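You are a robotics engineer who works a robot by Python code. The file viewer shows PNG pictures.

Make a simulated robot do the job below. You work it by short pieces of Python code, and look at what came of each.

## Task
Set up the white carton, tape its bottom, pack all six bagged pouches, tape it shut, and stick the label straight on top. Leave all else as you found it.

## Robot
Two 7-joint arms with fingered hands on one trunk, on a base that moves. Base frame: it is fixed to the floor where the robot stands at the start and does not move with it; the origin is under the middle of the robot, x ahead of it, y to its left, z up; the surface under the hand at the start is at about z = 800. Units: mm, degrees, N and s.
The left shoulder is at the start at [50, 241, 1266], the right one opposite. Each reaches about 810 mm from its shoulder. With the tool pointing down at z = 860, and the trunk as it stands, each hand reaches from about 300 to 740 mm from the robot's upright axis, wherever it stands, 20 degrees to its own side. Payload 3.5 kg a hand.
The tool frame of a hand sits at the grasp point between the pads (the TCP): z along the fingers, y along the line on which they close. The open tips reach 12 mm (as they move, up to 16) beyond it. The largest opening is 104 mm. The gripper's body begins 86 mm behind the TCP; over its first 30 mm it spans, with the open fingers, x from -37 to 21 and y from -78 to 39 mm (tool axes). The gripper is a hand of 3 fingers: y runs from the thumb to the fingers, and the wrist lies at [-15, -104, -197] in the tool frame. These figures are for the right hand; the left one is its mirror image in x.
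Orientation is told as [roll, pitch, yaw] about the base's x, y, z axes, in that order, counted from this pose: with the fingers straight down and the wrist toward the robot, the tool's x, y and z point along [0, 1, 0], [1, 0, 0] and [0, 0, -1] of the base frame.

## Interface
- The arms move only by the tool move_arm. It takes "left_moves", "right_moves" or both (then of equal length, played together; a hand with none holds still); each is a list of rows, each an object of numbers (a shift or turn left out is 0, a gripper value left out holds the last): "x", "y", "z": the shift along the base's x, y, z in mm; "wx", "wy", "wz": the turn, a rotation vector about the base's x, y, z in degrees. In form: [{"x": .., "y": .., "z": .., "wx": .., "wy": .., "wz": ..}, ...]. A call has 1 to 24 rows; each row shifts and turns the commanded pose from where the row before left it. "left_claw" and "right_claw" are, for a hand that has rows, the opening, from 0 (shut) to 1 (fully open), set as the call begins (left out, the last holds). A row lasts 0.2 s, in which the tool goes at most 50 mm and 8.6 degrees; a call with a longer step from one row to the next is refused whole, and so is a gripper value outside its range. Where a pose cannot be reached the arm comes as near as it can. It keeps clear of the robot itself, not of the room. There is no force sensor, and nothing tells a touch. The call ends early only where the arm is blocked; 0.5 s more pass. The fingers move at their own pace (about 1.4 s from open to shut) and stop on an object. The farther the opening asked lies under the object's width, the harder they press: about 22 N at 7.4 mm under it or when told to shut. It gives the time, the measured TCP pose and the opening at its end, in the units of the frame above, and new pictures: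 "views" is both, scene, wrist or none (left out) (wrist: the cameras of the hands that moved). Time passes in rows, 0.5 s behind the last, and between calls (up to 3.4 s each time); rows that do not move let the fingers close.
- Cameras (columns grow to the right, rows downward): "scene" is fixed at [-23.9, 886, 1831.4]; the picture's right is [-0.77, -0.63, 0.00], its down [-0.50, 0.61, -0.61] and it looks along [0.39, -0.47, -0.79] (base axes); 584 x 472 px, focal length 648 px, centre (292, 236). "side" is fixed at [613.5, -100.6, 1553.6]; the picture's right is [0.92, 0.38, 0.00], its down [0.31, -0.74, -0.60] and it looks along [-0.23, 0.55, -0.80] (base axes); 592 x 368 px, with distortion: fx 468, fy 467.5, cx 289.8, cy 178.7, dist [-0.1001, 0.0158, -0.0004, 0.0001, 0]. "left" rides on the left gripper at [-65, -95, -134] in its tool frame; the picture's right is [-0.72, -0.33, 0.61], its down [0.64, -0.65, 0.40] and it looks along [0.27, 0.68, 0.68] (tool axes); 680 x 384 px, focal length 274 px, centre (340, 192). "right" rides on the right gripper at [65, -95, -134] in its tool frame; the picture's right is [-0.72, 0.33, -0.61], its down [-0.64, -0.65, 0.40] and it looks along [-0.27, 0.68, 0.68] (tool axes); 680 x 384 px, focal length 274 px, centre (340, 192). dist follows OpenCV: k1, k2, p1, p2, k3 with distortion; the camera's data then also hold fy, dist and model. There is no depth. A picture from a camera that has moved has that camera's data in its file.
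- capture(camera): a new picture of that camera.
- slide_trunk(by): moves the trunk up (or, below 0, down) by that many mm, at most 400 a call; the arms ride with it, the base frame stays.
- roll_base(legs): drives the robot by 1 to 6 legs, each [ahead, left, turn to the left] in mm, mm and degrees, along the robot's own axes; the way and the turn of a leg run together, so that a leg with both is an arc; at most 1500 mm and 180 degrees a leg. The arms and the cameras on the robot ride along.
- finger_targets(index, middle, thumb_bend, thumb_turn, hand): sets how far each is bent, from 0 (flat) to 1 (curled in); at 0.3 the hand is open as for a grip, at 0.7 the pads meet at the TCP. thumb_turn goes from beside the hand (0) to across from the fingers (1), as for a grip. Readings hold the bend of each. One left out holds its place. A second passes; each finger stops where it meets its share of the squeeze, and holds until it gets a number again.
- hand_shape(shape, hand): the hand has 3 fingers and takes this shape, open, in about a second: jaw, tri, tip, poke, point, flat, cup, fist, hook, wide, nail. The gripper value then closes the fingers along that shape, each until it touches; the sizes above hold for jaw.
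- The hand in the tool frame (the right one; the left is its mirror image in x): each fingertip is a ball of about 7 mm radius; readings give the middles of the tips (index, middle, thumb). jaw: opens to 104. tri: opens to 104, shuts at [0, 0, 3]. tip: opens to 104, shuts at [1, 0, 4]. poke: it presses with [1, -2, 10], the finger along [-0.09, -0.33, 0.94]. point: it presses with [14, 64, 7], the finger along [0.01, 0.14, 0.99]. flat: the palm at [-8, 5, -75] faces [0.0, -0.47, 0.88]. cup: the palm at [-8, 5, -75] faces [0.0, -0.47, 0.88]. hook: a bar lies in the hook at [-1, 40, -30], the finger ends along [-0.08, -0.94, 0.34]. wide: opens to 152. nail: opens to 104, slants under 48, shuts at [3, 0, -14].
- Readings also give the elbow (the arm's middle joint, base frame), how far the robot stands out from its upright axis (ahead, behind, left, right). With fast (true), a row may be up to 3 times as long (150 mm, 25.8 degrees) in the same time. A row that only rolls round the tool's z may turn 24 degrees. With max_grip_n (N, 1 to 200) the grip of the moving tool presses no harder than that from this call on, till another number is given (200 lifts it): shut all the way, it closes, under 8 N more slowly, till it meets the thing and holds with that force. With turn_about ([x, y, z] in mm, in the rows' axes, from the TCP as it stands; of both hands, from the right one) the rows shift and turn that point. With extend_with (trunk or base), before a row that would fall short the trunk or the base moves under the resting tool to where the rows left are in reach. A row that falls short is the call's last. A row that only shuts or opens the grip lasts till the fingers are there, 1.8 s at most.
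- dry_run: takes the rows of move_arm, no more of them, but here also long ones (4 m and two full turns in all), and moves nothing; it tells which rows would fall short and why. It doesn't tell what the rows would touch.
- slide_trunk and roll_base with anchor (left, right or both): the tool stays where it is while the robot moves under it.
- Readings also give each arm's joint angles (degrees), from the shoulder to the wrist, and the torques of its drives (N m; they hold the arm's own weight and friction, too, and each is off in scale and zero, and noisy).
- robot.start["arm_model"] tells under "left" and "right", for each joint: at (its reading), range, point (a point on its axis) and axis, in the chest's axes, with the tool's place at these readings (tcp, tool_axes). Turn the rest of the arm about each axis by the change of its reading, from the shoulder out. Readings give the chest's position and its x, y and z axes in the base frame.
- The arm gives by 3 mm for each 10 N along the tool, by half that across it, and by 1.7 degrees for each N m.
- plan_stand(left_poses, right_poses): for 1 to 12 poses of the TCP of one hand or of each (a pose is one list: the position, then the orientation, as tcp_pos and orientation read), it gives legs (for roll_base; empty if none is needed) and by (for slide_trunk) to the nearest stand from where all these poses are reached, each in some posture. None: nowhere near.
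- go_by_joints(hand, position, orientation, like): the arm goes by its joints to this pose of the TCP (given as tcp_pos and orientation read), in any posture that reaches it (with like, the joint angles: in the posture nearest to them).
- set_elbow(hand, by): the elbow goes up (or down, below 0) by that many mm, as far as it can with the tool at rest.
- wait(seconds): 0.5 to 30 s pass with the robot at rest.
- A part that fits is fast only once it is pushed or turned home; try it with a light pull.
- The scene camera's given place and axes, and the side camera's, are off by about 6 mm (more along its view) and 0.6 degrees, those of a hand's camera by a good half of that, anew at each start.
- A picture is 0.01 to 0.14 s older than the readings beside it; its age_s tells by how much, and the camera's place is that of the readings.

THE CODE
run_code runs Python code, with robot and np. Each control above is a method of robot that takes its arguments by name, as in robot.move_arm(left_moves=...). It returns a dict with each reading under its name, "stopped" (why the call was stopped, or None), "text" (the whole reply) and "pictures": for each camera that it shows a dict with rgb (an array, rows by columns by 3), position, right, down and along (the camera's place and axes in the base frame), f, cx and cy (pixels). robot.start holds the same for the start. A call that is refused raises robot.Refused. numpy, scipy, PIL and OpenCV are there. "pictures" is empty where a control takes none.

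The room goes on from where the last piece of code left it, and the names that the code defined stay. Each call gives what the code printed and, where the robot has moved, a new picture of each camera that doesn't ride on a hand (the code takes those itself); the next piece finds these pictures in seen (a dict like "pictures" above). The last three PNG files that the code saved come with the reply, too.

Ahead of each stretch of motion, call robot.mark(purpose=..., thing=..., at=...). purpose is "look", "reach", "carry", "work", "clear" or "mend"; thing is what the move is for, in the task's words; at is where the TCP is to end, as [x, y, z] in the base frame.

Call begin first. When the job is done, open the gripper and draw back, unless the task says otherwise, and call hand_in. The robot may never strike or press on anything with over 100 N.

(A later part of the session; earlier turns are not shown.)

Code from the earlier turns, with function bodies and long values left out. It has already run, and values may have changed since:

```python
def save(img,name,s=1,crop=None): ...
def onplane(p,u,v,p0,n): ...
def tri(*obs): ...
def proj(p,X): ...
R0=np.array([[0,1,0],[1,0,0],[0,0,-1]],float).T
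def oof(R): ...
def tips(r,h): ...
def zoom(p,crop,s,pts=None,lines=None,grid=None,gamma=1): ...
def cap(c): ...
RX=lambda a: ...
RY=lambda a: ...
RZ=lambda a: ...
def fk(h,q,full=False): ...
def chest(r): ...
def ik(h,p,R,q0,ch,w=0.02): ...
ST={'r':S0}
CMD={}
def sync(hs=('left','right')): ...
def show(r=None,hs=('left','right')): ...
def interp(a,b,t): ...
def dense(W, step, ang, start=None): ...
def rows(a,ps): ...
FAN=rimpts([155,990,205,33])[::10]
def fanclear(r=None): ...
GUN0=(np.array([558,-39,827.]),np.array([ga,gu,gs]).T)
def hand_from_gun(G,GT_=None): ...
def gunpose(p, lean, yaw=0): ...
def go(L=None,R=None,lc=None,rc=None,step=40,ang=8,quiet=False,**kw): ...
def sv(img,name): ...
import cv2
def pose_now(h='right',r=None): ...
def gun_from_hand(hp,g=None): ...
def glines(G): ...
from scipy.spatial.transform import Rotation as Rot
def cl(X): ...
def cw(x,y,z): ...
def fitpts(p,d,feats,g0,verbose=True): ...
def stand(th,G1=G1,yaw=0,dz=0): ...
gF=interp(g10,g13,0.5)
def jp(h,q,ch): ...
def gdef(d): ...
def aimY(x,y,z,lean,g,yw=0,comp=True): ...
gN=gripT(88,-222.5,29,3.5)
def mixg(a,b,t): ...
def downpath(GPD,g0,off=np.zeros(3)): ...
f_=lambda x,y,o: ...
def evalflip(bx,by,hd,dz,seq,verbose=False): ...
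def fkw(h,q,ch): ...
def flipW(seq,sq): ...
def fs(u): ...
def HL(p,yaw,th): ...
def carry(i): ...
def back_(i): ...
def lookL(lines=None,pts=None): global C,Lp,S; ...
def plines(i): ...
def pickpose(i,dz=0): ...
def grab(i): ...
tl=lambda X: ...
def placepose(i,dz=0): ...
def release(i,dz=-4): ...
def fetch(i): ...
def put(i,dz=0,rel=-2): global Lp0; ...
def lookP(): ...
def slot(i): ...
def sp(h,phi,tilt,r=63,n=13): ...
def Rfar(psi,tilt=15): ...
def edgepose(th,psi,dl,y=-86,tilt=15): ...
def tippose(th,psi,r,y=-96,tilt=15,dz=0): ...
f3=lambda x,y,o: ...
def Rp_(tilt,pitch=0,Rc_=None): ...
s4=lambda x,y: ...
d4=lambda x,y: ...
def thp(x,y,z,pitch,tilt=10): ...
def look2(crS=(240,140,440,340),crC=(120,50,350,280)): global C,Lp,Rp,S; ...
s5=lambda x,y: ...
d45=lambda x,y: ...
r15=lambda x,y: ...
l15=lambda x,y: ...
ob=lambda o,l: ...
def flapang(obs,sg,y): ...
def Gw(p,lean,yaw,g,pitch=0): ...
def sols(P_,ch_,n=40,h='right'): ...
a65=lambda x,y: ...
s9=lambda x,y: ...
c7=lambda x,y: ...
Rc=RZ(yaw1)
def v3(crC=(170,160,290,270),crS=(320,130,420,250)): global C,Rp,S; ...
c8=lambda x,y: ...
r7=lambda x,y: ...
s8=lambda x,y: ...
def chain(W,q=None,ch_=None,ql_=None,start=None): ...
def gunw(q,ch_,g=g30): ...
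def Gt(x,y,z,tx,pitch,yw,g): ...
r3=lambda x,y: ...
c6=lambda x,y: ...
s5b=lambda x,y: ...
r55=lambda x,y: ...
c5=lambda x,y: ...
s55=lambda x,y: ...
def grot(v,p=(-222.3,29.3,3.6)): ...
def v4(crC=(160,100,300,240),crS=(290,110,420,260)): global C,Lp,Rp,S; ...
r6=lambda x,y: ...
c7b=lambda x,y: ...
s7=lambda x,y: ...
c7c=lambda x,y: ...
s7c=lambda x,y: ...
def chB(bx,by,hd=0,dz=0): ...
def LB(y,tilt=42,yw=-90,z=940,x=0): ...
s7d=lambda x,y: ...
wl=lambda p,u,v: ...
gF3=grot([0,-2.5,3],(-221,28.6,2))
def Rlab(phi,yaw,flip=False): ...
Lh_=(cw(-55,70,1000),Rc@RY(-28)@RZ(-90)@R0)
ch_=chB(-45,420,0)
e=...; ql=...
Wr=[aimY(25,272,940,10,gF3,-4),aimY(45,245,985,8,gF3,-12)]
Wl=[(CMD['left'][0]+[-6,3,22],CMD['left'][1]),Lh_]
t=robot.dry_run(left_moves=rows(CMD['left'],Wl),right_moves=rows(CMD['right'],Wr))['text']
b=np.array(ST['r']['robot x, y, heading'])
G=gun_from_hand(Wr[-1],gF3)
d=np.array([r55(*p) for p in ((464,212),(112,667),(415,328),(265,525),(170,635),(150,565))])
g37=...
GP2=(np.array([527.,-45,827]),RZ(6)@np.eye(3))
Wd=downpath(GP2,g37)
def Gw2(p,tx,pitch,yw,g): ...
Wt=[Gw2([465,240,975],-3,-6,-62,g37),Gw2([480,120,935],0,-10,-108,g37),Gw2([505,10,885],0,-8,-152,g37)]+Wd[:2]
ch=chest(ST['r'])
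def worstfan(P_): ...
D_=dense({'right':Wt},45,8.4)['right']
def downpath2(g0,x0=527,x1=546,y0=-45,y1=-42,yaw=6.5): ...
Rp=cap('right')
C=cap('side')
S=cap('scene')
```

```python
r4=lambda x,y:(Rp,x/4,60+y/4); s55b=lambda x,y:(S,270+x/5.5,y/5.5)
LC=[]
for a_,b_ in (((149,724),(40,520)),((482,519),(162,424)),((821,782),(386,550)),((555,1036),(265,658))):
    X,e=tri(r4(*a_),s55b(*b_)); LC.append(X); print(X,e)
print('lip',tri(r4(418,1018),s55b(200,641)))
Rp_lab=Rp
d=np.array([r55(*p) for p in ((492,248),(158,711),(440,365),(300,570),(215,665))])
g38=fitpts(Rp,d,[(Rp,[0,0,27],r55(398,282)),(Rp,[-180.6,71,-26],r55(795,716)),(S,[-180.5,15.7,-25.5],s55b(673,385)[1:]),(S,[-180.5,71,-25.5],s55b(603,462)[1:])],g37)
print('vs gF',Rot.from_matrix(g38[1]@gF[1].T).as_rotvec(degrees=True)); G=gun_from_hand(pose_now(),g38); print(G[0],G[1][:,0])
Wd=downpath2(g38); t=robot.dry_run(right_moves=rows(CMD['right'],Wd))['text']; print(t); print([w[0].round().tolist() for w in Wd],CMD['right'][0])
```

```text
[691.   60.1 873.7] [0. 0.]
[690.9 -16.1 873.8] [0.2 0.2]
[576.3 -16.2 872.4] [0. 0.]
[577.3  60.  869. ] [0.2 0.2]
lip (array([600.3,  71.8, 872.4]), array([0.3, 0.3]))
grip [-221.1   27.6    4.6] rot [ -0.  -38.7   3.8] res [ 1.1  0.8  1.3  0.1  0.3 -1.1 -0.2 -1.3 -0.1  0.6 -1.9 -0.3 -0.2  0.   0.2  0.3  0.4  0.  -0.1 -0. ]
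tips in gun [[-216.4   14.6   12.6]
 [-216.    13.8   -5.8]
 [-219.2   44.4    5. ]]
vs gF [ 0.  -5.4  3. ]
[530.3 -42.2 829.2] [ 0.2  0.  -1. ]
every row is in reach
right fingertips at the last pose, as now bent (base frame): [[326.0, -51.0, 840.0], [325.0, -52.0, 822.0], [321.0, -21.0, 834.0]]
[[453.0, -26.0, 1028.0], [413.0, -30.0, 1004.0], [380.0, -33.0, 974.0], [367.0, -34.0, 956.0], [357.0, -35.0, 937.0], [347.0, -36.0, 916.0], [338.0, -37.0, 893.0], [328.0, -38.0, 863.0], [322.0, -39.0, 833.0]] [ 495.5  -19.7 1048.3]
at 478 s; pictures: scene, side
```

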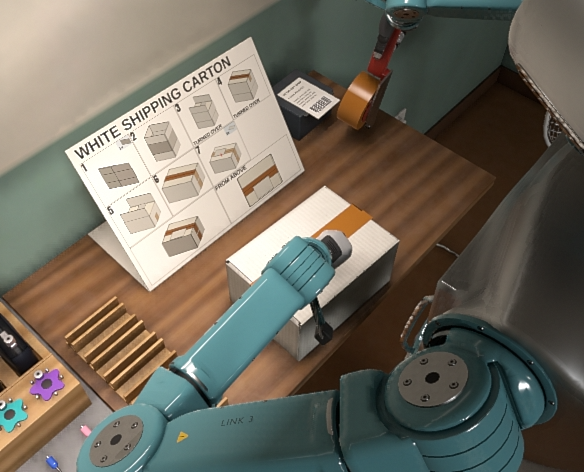

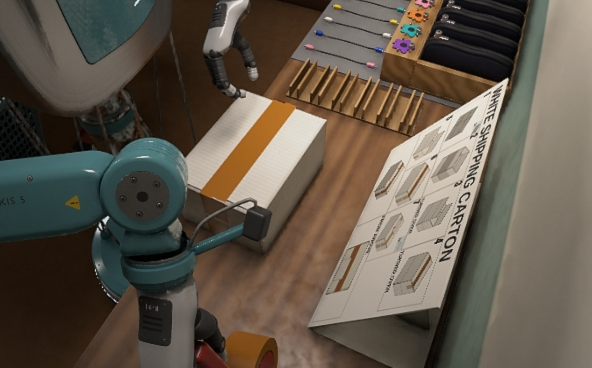

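```python
go(R=Wd[:3],step=35,ang=8.3,quiet=True); print(fanclear(),ST['r']['right_joint angles'],ST['r']['right_elbow'])
if fanclear()>140: go(R=Wd[3:],step=30,ang=8.3); print(fanclear(),ST['r']['right_fingertips'])
Rp=cap('right');C=cap('side');S=cap('scene'); Gx=(np.array([546.,-42,827]),RZ(6.5))
save(zoom(Rp,(140,200,340,384),5,lines=glines(Gx),grid=10,gamma=0.6),'a.png');save(zoom(S,(330,80,500,210),6,lines=glines(Gx),grid=10,gamma=0.7),'b.png')
```

```text
180 [-7.9, 72.3, -31.3, 118.9, -15.4, -66.2, 171.3] [4.0, -101.3, 1217.7]
t 484.7 stopped: None base [-42.6, 418.8, 0.0] chest [-22.6, 419.2, 1329.0]
  right [319.2 -39.4 834. ] [89.1, -0.3, -83.1] gap 15.4 bend [0.66, 0.66, 0.62, 1.0] err [-2.7 -0.8  1.3] [-0.1  0.  -0.3] 
    q [-9.2, 2.7, 28.0, 57.1, 4.5, 41.6, 93.9] tq [2.32, 2.61, 0.9, 4.66, 0.08, 1.07, 0.08] elb [-41.9, 150.8, 1027.4]
242 [[3.7, 12.6, 3.6], [-10.7, 12.9, 2.7], [2.7, -18.3, 3.5]]
at 485 s; pictures: scene, side, a.png, b.png
```

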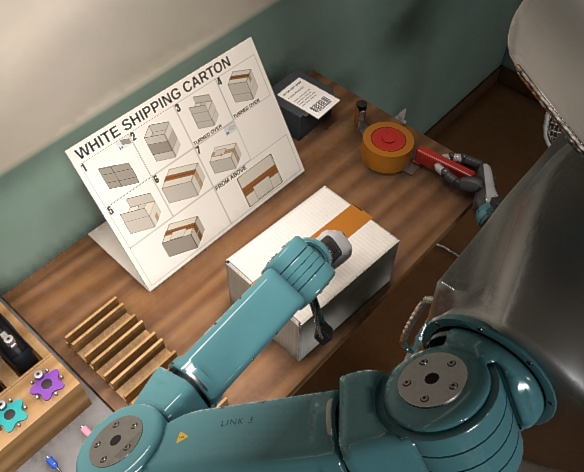

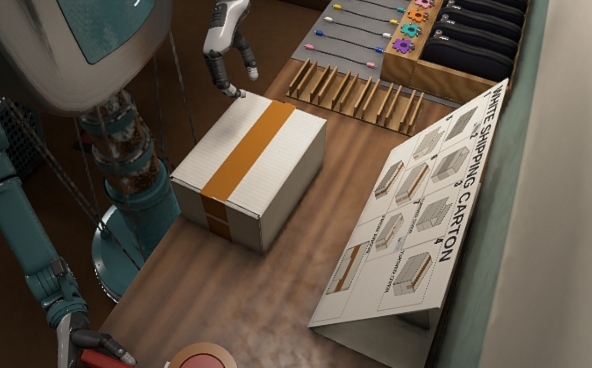

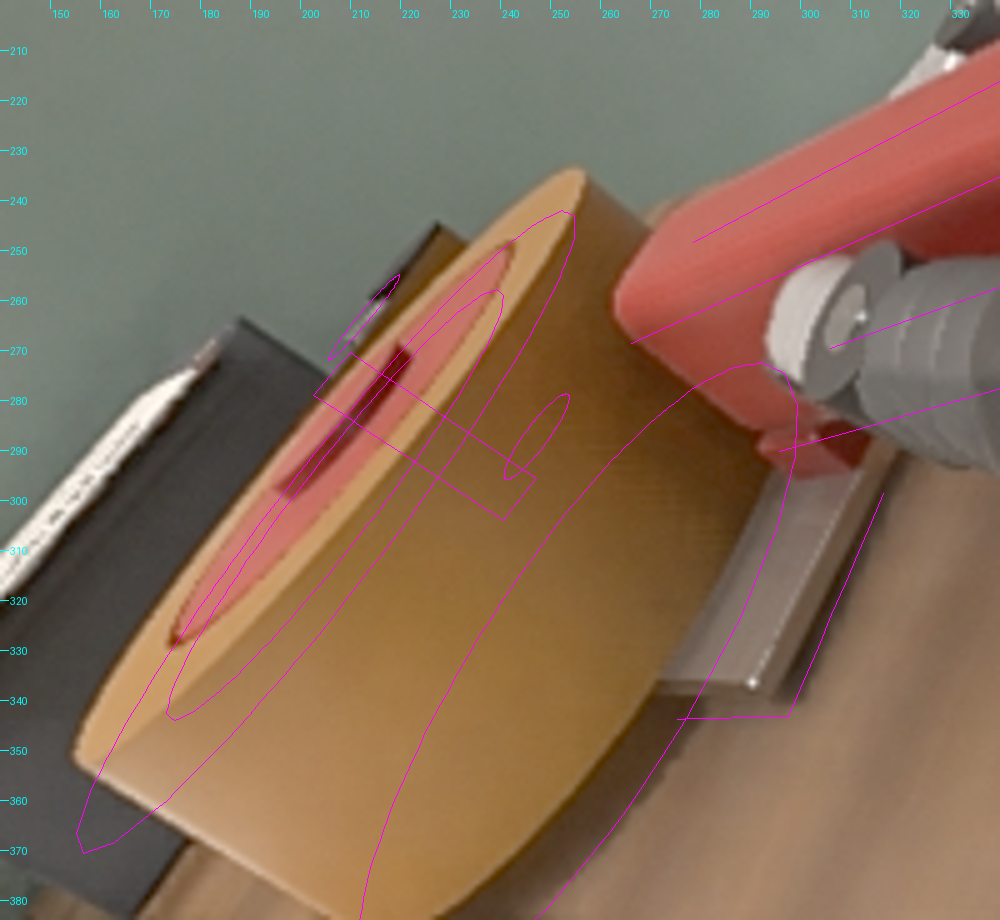

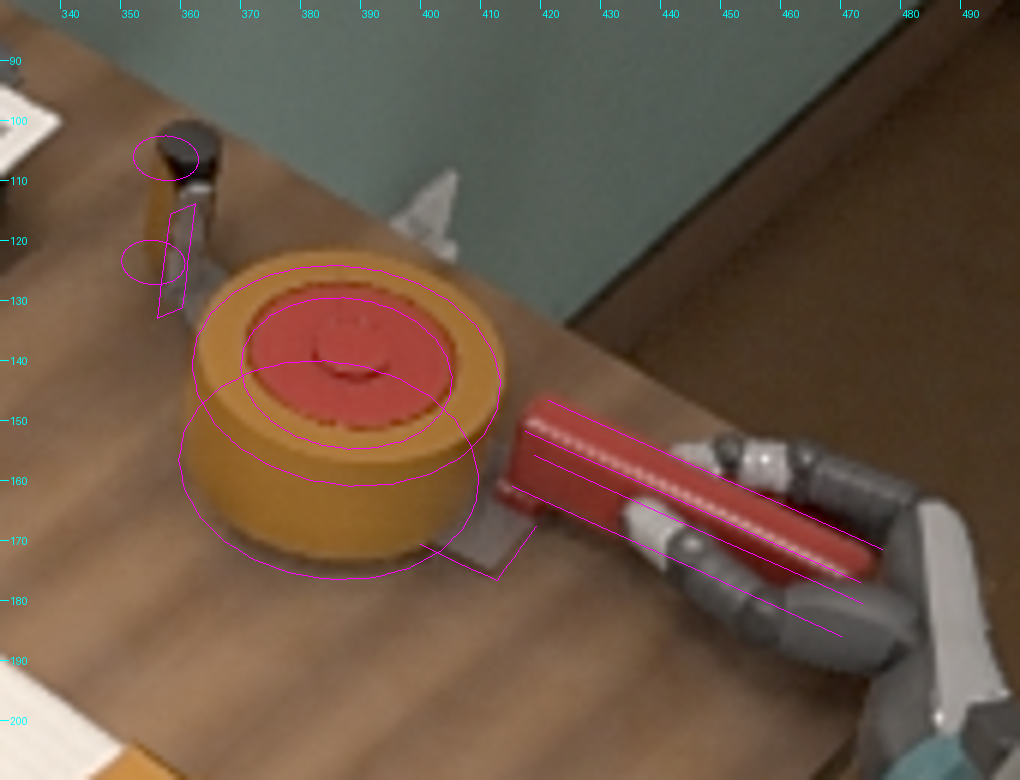

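```python
pR,RR=CMD['right']
go(R=[(pR+[2,0,-4],RR)],quiet=True)
robot.mark(purpose='clear',thing='tape gun',at=(pR+[-22,0,60]).round().tolist())
ST['r']=robot.move_arm(right_moves=[{}],right_claw=0.45)
pR,RR=CMD['right']; aa=RR[:,2]*[1,1,0]
go(R=[(pR-14*aa+[0,0,3],RR),(pR-18*aa+[0,0,30],RY(4)@RR),(pR-10*aa+[0,3,62],RY(12)@RR)],step=30)
PK=(np.array([588.5,24,875.]),Rlab(33,0)); PRE=(PK[0]+[-42,0,2],PK[1])
ch=chest(ST['r'])
for dz in (0,-40,-80):
    ch_=(ch[0]+[0,0,dz],ch[1]); q=np.array([20,10,0,50,0,10,0.])
    for k in range(3): q,e=ik('right',*PK,q,ch_)
    print(dz,q.round(),'%.1f'%e,*jp('right',q,ch_))
print(robot.dry_run(right_moves=rows(CMD['right'],[(np.array([420,0,935.]),interp(CMD['right'],PRE,0.55)[1]),(np.array([500,22,905.]),PRE[1]),PRE,PK]))['text'])
Rp=cap('right');C=cap('side');S=cap('scene')
save(zoom(Rp,(60,150,400,384),3,lines=glines(GUN0),grid=10,gamma=0.6),'a.png');save(zoom(S,(330,80,500,210),6,lines=glines(GUN0),grid=10,gamma=0.7),'b.png')
```

```text
t 488.3 stopped: None base [-42.6, 418.8, 0.1] chest [-22.6, 419.3, 1329.0]
  right [312.2 -37.6 891.4] [77.1, 1.3, -83.0] gap 46.2 bend [0.52, 0.52, 0.52, 1.0] err [-1.8 -0.7  0.7] [ 0.   0.1 -0.1] 
    q [-22.0, -2.8, 29.5, 93.4, 3.8, 8.6, 89.5] tq [0.26, 2.36, 1.19, 5.26, -0.03, 0.85, -0.06] elb [-107.5, 180.9, 1043.2]
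0 [38. 17. -7. 12. -4. 47. 20.] 7.7 [ 187.   93. 1108.] [363.  14. 905.]
-40 [26. 21. -8. 40.  2. 32. 21.] 0.0 [ 135.   73. 1040.] [366.   9. 895.]
-80 [21. 25. -8. 57.  6. 21. 20.] 0.0 [109.  56. 994.] [366.   9. 895.]
right hand would fall short: row 4 (row 4: the arm is stretched; short by 13.0 mm and 0.0 degrees; the last pose is in reach with the trunk moved by -100.0 mm; with extend_with the robot looks for a place from which the rows are in reach)
right fingertips at the last pose, as now bent (base frame): [[607.0, 30.0, 899.0], [606.0, 13.0, 898.0], [572.0, 25.0, 847.0]]
at 488 s; pictures: scene, side, a.png, b.png
```

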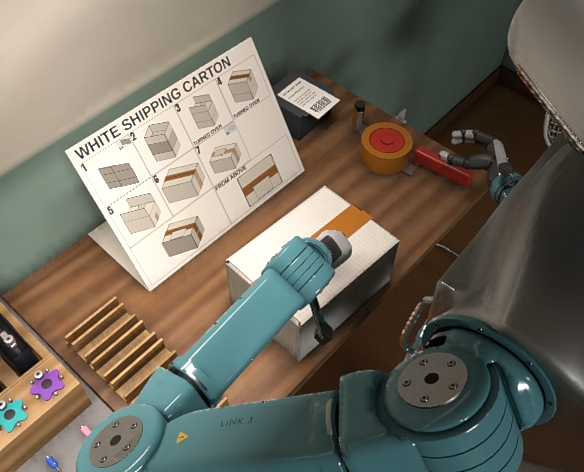

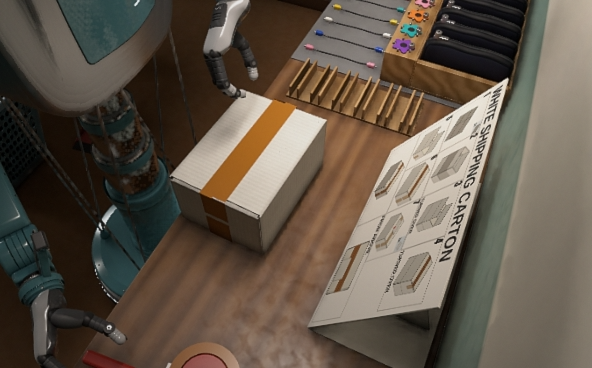

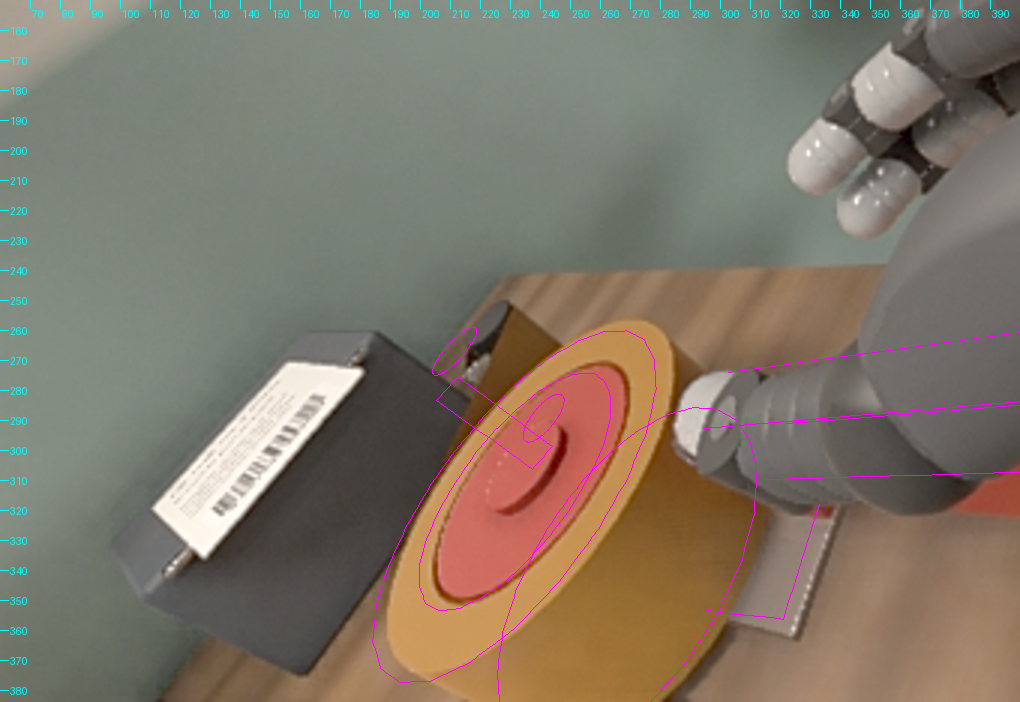

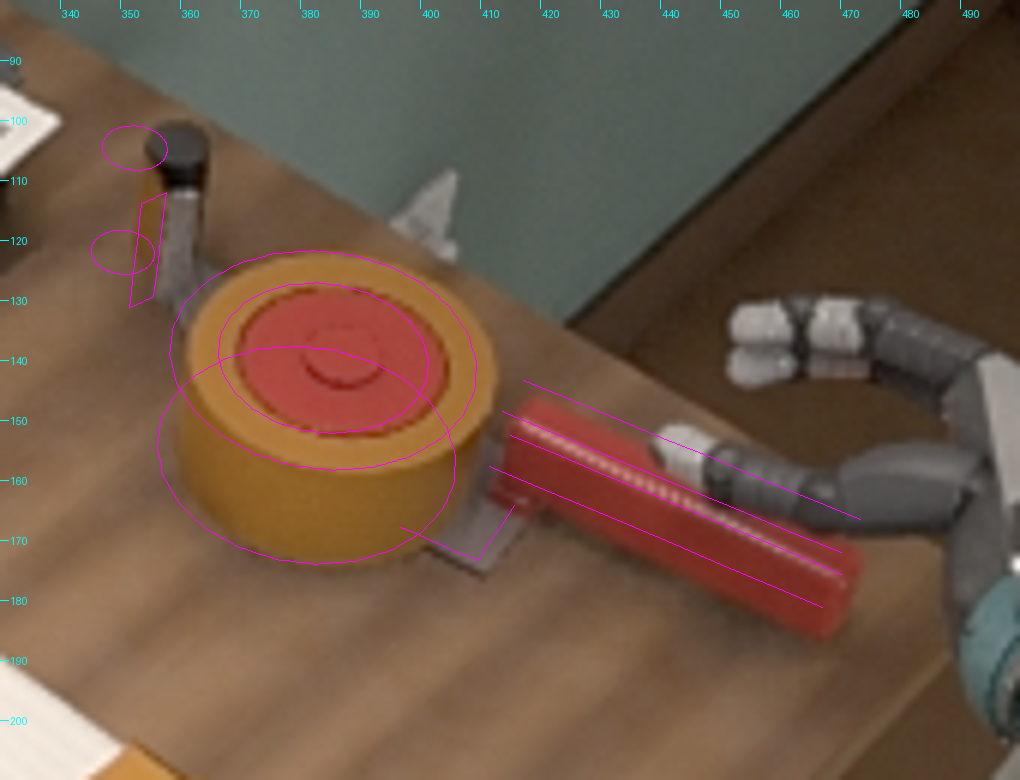

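```python
PK=(np.array([589.,23.5,874.]),Rlab(38,0)); PRE=(PK[0]+[-45,0,52],PK[1])
s0=CMD['right']
W=[(np.array([355,-22,925.]),interp(s0,PRE,0.3)[1]),(np.array([450,5,938.]),interp(s0,PRE,0.7)[1]),PRE]
t=robot.dry_run(right_moves=rows(s0,W))['text']; print(t)
if t.startswith('every'):
    robot.mark(purpose='reach',thing='label',at=PK[0].round().tolist())
    go(R=W,rc=0.2,step=35,ang=8.3); print(fanclear())
    r=robot.slide_trunk(by=-48,anchor='left'); ST['r']=r; sync(); print(r['text'].split('chest axes')[-1]); show(); print(fanclear(),tips(r,'right'))
    Rp=cap('right');C=cap('side');S=cap('scene')
    save(zoom(Rp,(170,130,450,384),3.8,pts=LC,grid=10,gamma=0.7),'a.png');save(zoom(S,(270,50,470,200),5,grid=10,gamma=0.7),'b.png');save(zoom(C,(100,250,330,368),4.5,grid=10,gamma=0.7),'c.png')
```

```text
every row is in reach
right fingertips at the last pose, as now bent (base frame): [[564.0, 29.0, 948.0], [564.0, 12.0, 947.0], [525.0, 24.0, 899.0]]
t 491.5 stopped: None base [-42.6, 418.8, 0.0] chest [-23.0, 419.4, 1329.0]
  right [539.5  23.2 928.5] [0.2, -52.1, 0.0] gap 19.9 bend [0.62, 0.62, 0.62, 1.0] err [-4.5 -0.3  2.5] [ 0.1 -0.1  0.2] 
    q [10.0, 19.5, 5.9, 68.2, -31.3, 16.5, 48.9] tq [7.78, 4.48, 1.68, 4.52, 0.31, 0.57, 0.07] elb [60.1, 74.5, 1049.5]
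195
: [[0.9972, 0.0009, -0.0753], [-0.0009, 1.0, 0.0], [0.0753, 0.0001, 0.9972]]
t 493.0 stopped: None base [-42.6, 418.8, 0.1] chest [-13.0, 420.8, 1281.5]
  left [ 304.2  439.5 1001. ] [28.0, -0.1, -96.6] gap 37.9 bend [0.55, 0.56, 0.55, 1.0] err [0. 0. 0.] [0. 0. 0.] 
    q [66.4, 40.1, -84.5, 135.6, 42.1, -56.7, -6.8] tq [9.05, 1.23, 5.19, 2.22, -0.3, 0.62, -0.04] elb [228.0, 833.1, 1163.8]
  right [541.7  23.9 879.6] [0.3, -52.0, -0.1] gap 19.9 bend [0.62, 0.62, 0.62, 1.0] err [0. 0. 0.] [0. 0. 0.] 
    q [9.8, 24.0, -0.4, 69.4, -8.3, 14.9, 32.1] tq [8.41, 4.85, 2.0, 4.68, 0.07, 0.88, 0.14] elb [62.5, 54.8, 1007.1]
192 [[556.   30.  890.9]
 [555.6  13.3 891. ]
 [532.6  24.1 862.7]]
at 493 s; pictures: scene, side, a.png, b.png, c.png
```

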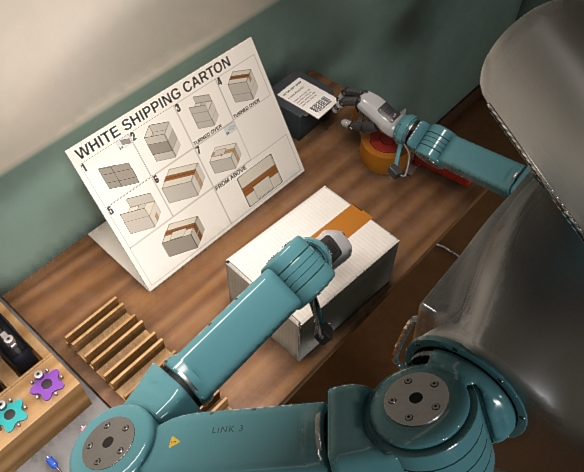

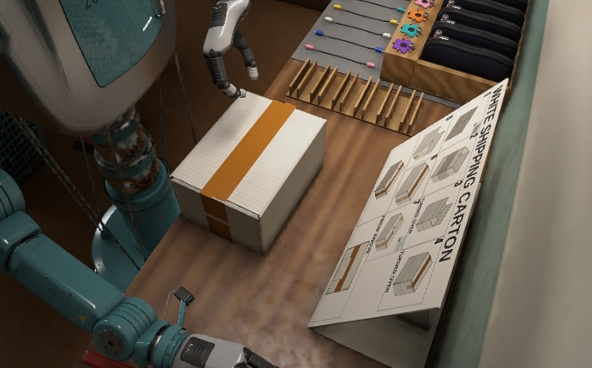

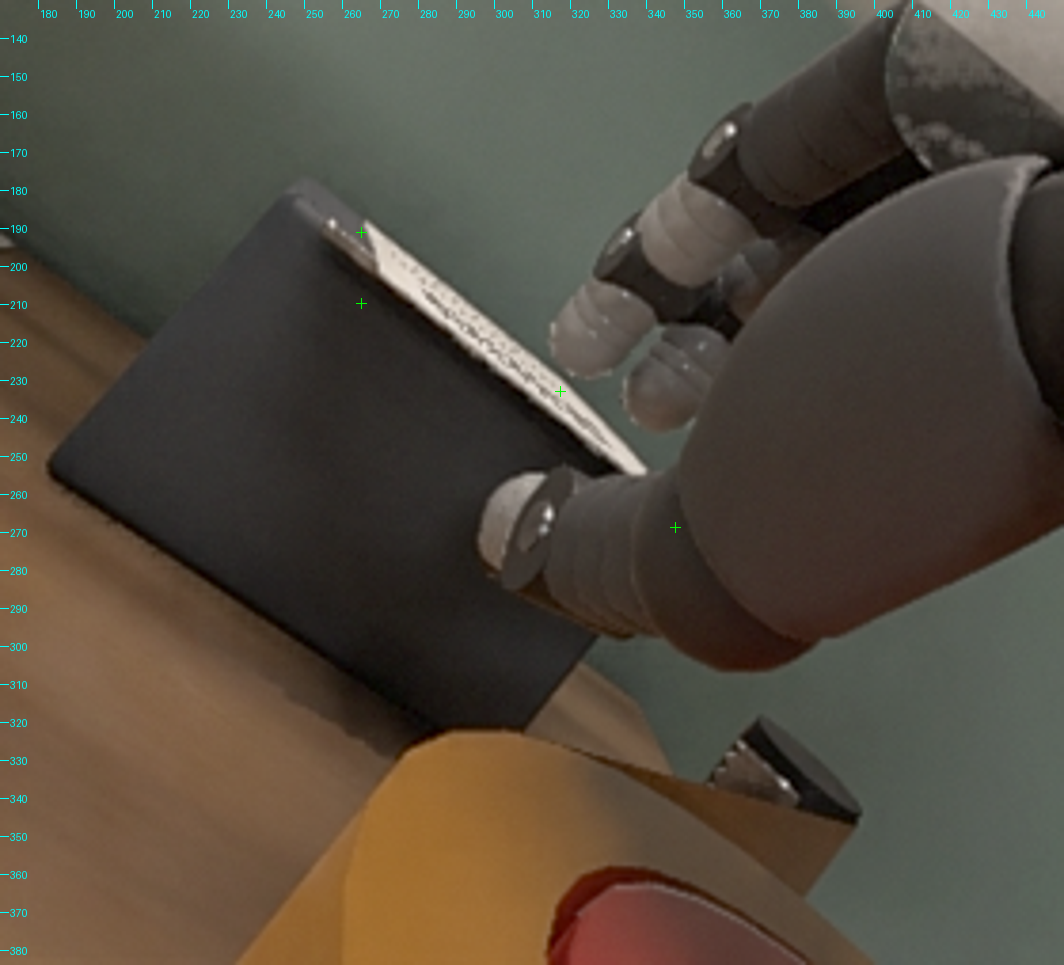

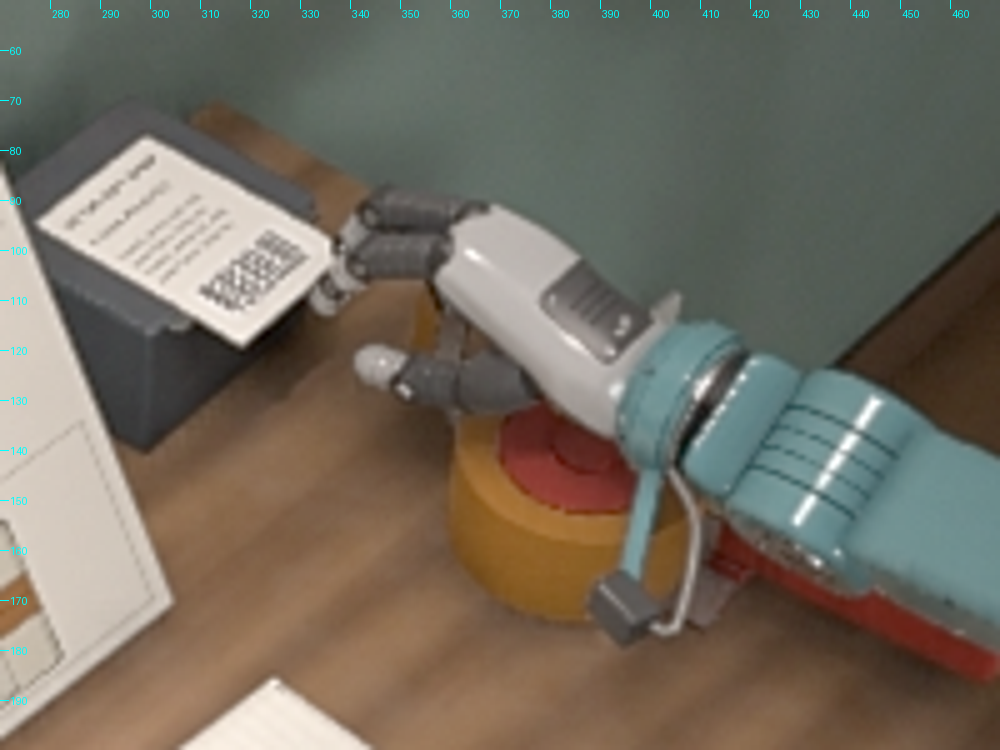

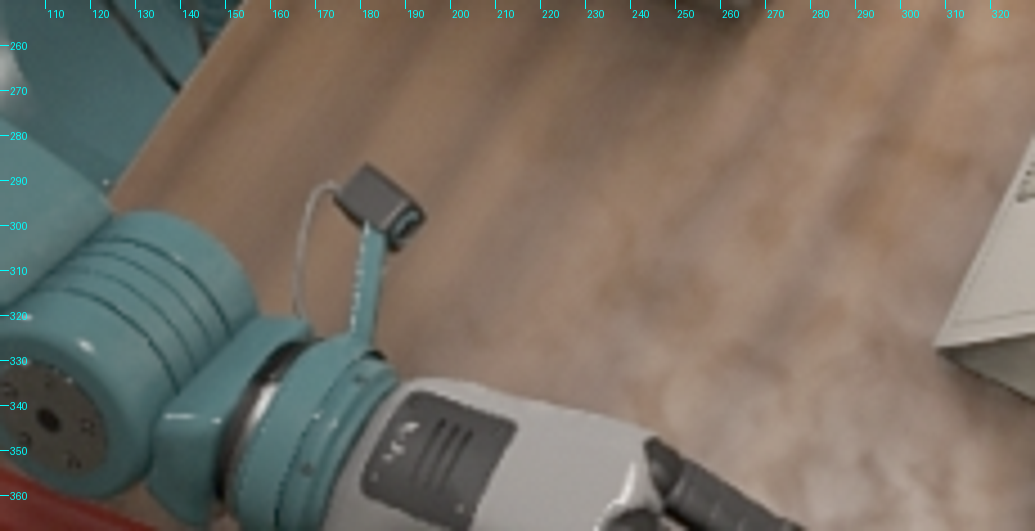

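```python
r38=lambda x,y:(Rp,170+x/3.8,130+y/3.8); s5e=lambda x,y:(S,270+x/5,50+y/5)
print(tri(r38(381,273),s5e(243,347)),tri(r38(365,218),s5e(37,222)))
print(tri(r38(381,273),(Rp_lab,555/4,60+1036/4)),tri(r38(365,218),(Rp_lab,149/4,60+724/4)))
print('near edge on x=576.5',[onplane(*r38(*p),np.array([576.5,0,0]),np.array([1.,0,0])) for p in ((381,273),(500,372),(610,465))])
print('tips px',[proj(Rp,t) for t in tips(ST['r'],'right')],'seen',r38(592,338)[1:],r38(664,390)[1:])
print(Rp['position'])
```

```text
(array([573.6,  62.3, 874.8]), array([1.3, 1.3])) (array([688.5,  62.4, 877.3]), array([0.2, 0.2]))
(array([576.1,  60.6, 875.5]), array([0.4, 0.4])) (array([689. ,  61.2, 877.5]), array([1., 1.]))
near edge on x=576.5 [array([576.5,  61. , 875.5]), array([576.5,  32.1, 874.8]), array([576.5,   3.1, 874. ])]
tips px [array([324.8, 217.2]), array([343.6, 232.4]), array([310.4, 269.5])] seen (325.7894736842105, 218.94736842105263) (344.7368421052632, 232.63157894736844)
[384.2  82.  887.8]
at 493 s; pictures: none, as the robot has not moved
```

```python
PK=(np.array([591.,22.5,878.]),Rlab(38,0))
go(R=[(PK[0]+[-18,0,0],PK[1]),(PK[0]+[1,0,0],PK[1])],step=[17,10])
tp=tips(ST['r'],'right'); print(tp)
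Rp=cap('right'); save(zoom(Rp,(240,150,400,310),6.5,grid=10,gamma=0.7),'a.png')
p=np.array(ST['r']['right_tcp_pos'])
if abs(p[0]-591.5)<2.6 and abs(p[2]-878)<2.2:
    ST['r']=robot.move_arm(right_moves=[{}],right_claw=0.0,max_grip_n=10); show(hs=['right']); print(ST['r']['right_fingertips'],tips(ST['r'],'right'))
    Rp=cap('right'); save(zoom(Rp,(240,150,400,310),6.5,grid=10,gamma=0.7),'b.png')
S=cap('scene'); save(zoom(S,(265,60,365,150),10,grid=10,gamma=0.8),'c.png')
```

```text
t 494.3 stopped: None base [-42.6, 418.8, 0.0] chest [-13.2, 420.8, 1281.5]
  right [590.4  21.5 875.9] [0.4, -52.1, -0.2] gap 19.9 bend [0.62, 0.62, 0.62, 1.0] err [-1.6 -1.  -2.1] [ 0.2 -0.1  0.1] 
    q [22.3, 22.7, -4.3, 53.6, -9.2, 19.3, 31.8] tq [10.59, 5.46, 1.41, 4.84, 0.25, 0.78, 0.13] elb [121.8, 66.2, 1021.6]
[[604.7  27.6 887.2]
 [604.3  10.9 887.3]
 [581.3  21.8 859. ]]
t 495.5 stopped: None base [-42.5, 418.8, 0.0] chest [-13.5, 421.0, 1281.5]
  right [592.1  22.  878.2] [-0.2, -52.3, 0.2] gap 2.1 bend [0.68, 0.69, 0.68, 1.0] err [ 0.1 -0.5  0.2] [-0.1 -0.3  0. ] 
    q [22.1, 22.8, -4.3, 54.1, -9.3, 19.1, 31.7] tq [7.44, 4.61, 0.83, 3.05, -0.01, -0.06, 0.04] elb [119.4, 66.9, 1022.4]
[[6.6, 7.0, 5.6], [-11.5, 8.8, 3.8], [0.4, -8.6, 2.5]] [[600.8  28.6 880.3]
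 [600.5  10.5 882.9]
 [588.8  22.4 869.9]]
at 495 s; pictures: scene, side, a.png, b.png, c.png
```

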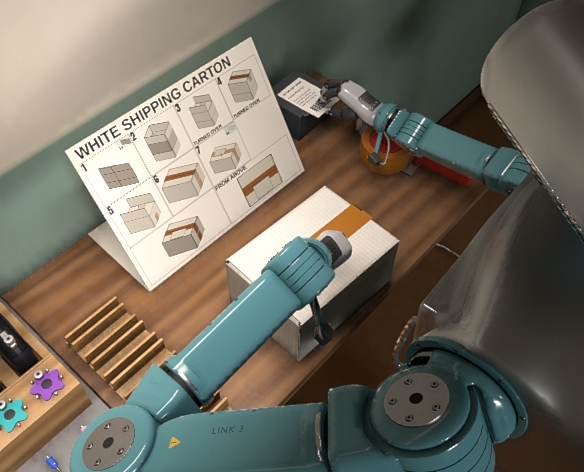

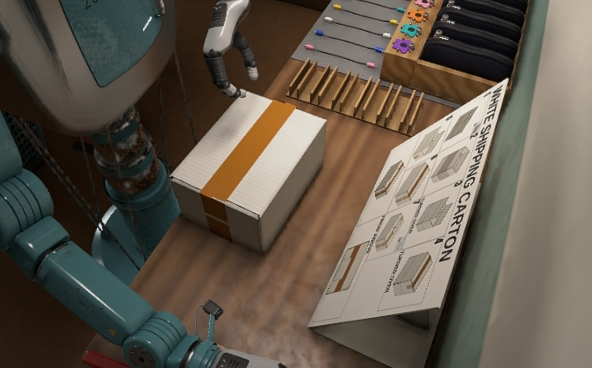

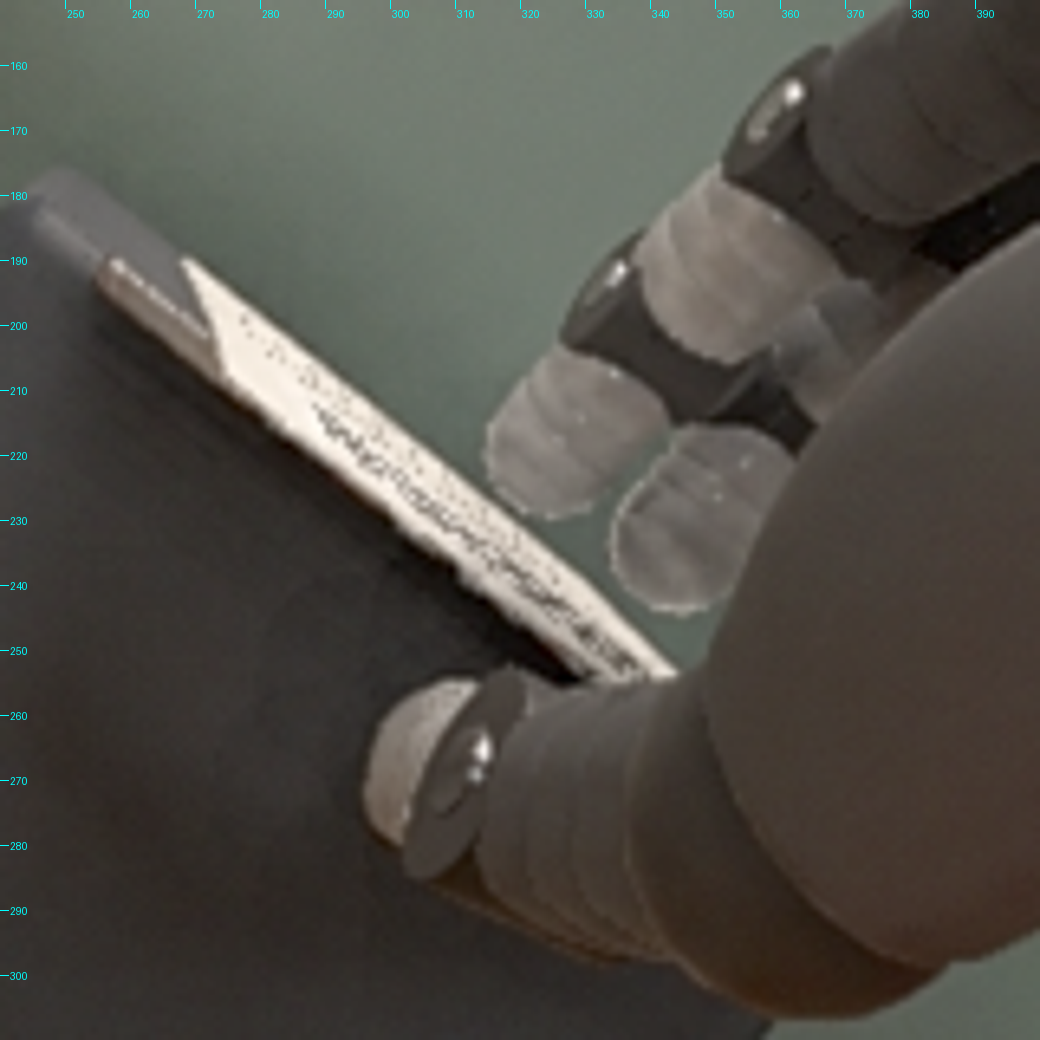

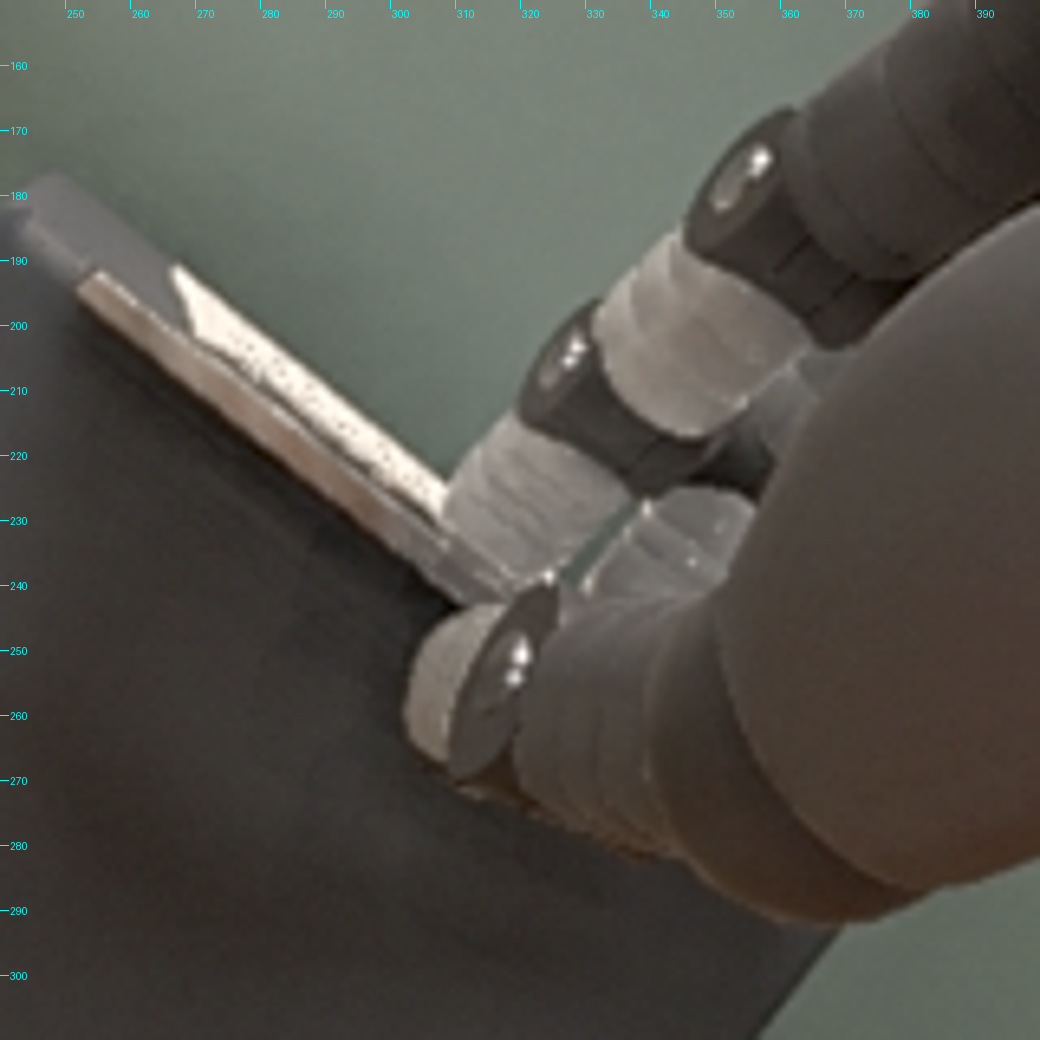

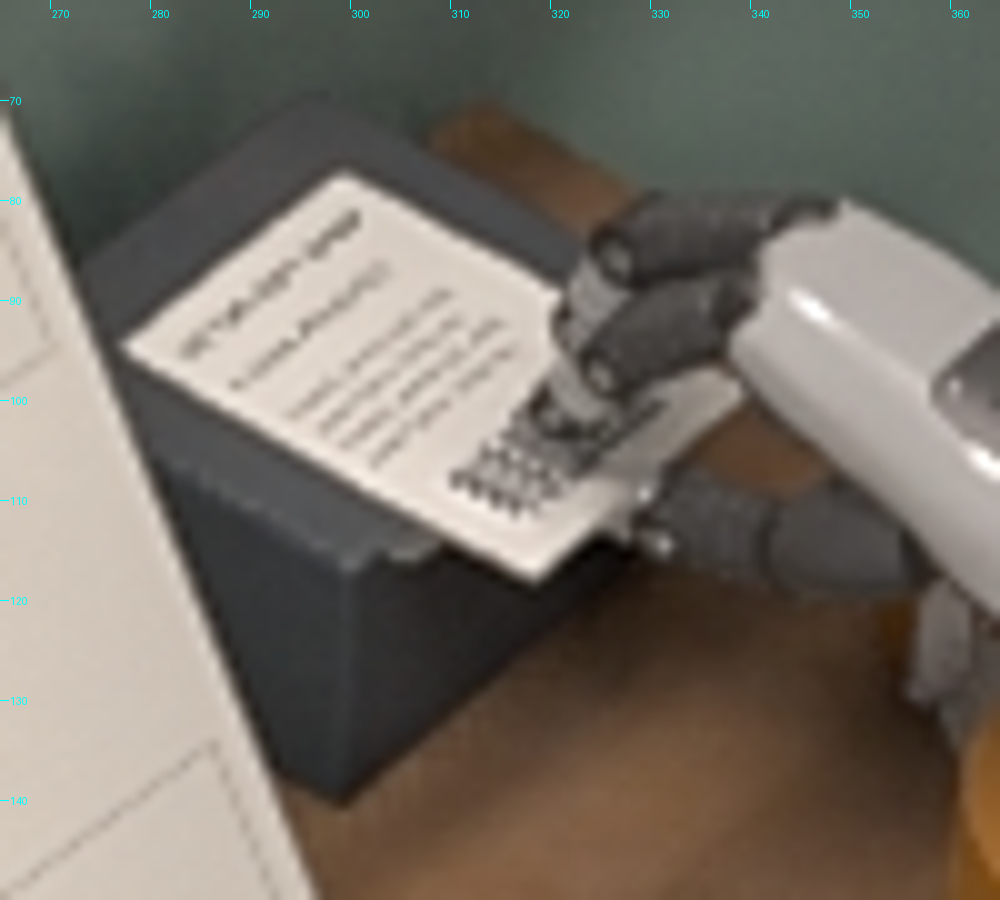

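```python
show()
S=cap('scene');C=cap('side');Lp=cap('left');Rp=cap('right')
save(zoom(S,(0,0,584,472),2.2,gamma=0.8,grid=50),'a.png')
save(zoom(C,(0,0,592,368),2.2,gamma=0.8,grid=50),'b.png')
sv(cv2.resize(np.vstack([Lp['rgb'],Rp['rgb']]),None,fx=1.6,fy=1.6,interpolation=cv2.INTER_CUBIC),'c.png')
print(LC)
print(CMD['right'][0],oof(CMD['right'][1]))
```

```text
t 495.5 stopped: None base [-42.5, 418.8, 0.0] chest [-13.5, 421.0, 1281.5]
  left [ 303.8  439.8 1000.6] [28.0, -0.1, -96.6] gap 37.9 bend [0.55, 0.56, 0.55, 1.0] err [-0.4  0.3 -0.4] [0. 0. 0.] 
    q [66.3, 40.1, -84.6, 135.5, 42.0, -56.7, -6.8] tq [9.23, 1.55, 5.37, 2.38, -0.22, 0.55, -0.03] elb [228.0, 833.1, 1163.8]
  right [592.1  22.  878.2] [-0.2, -52.3, 0.2] gap 2.1 bend [0.68, 0.69, 0.68, 1.0] err [ 0.1 -0.5  0.2] [-0.1 -0.3  0. ] 
    q [22.1, 22.8, -4.3, 54.1, -9.3, 19.1, 31.7] tq [7.44, 4.61, 0.83, 3.05, -0.01, -0.06, 0.04] elb [119.4, 66.9, 1022.4]
[array([691. ,  60.1, 873.7]), array([690.9, -16.1, 873.8]), array([576.3, -16.2, 872.4]), array([577.3,  60. , 869. ])]
[592.   22.5 878. ] [ -0. -52.   0.]
at 495 s; pictures: a.png, b.png, c.png
```

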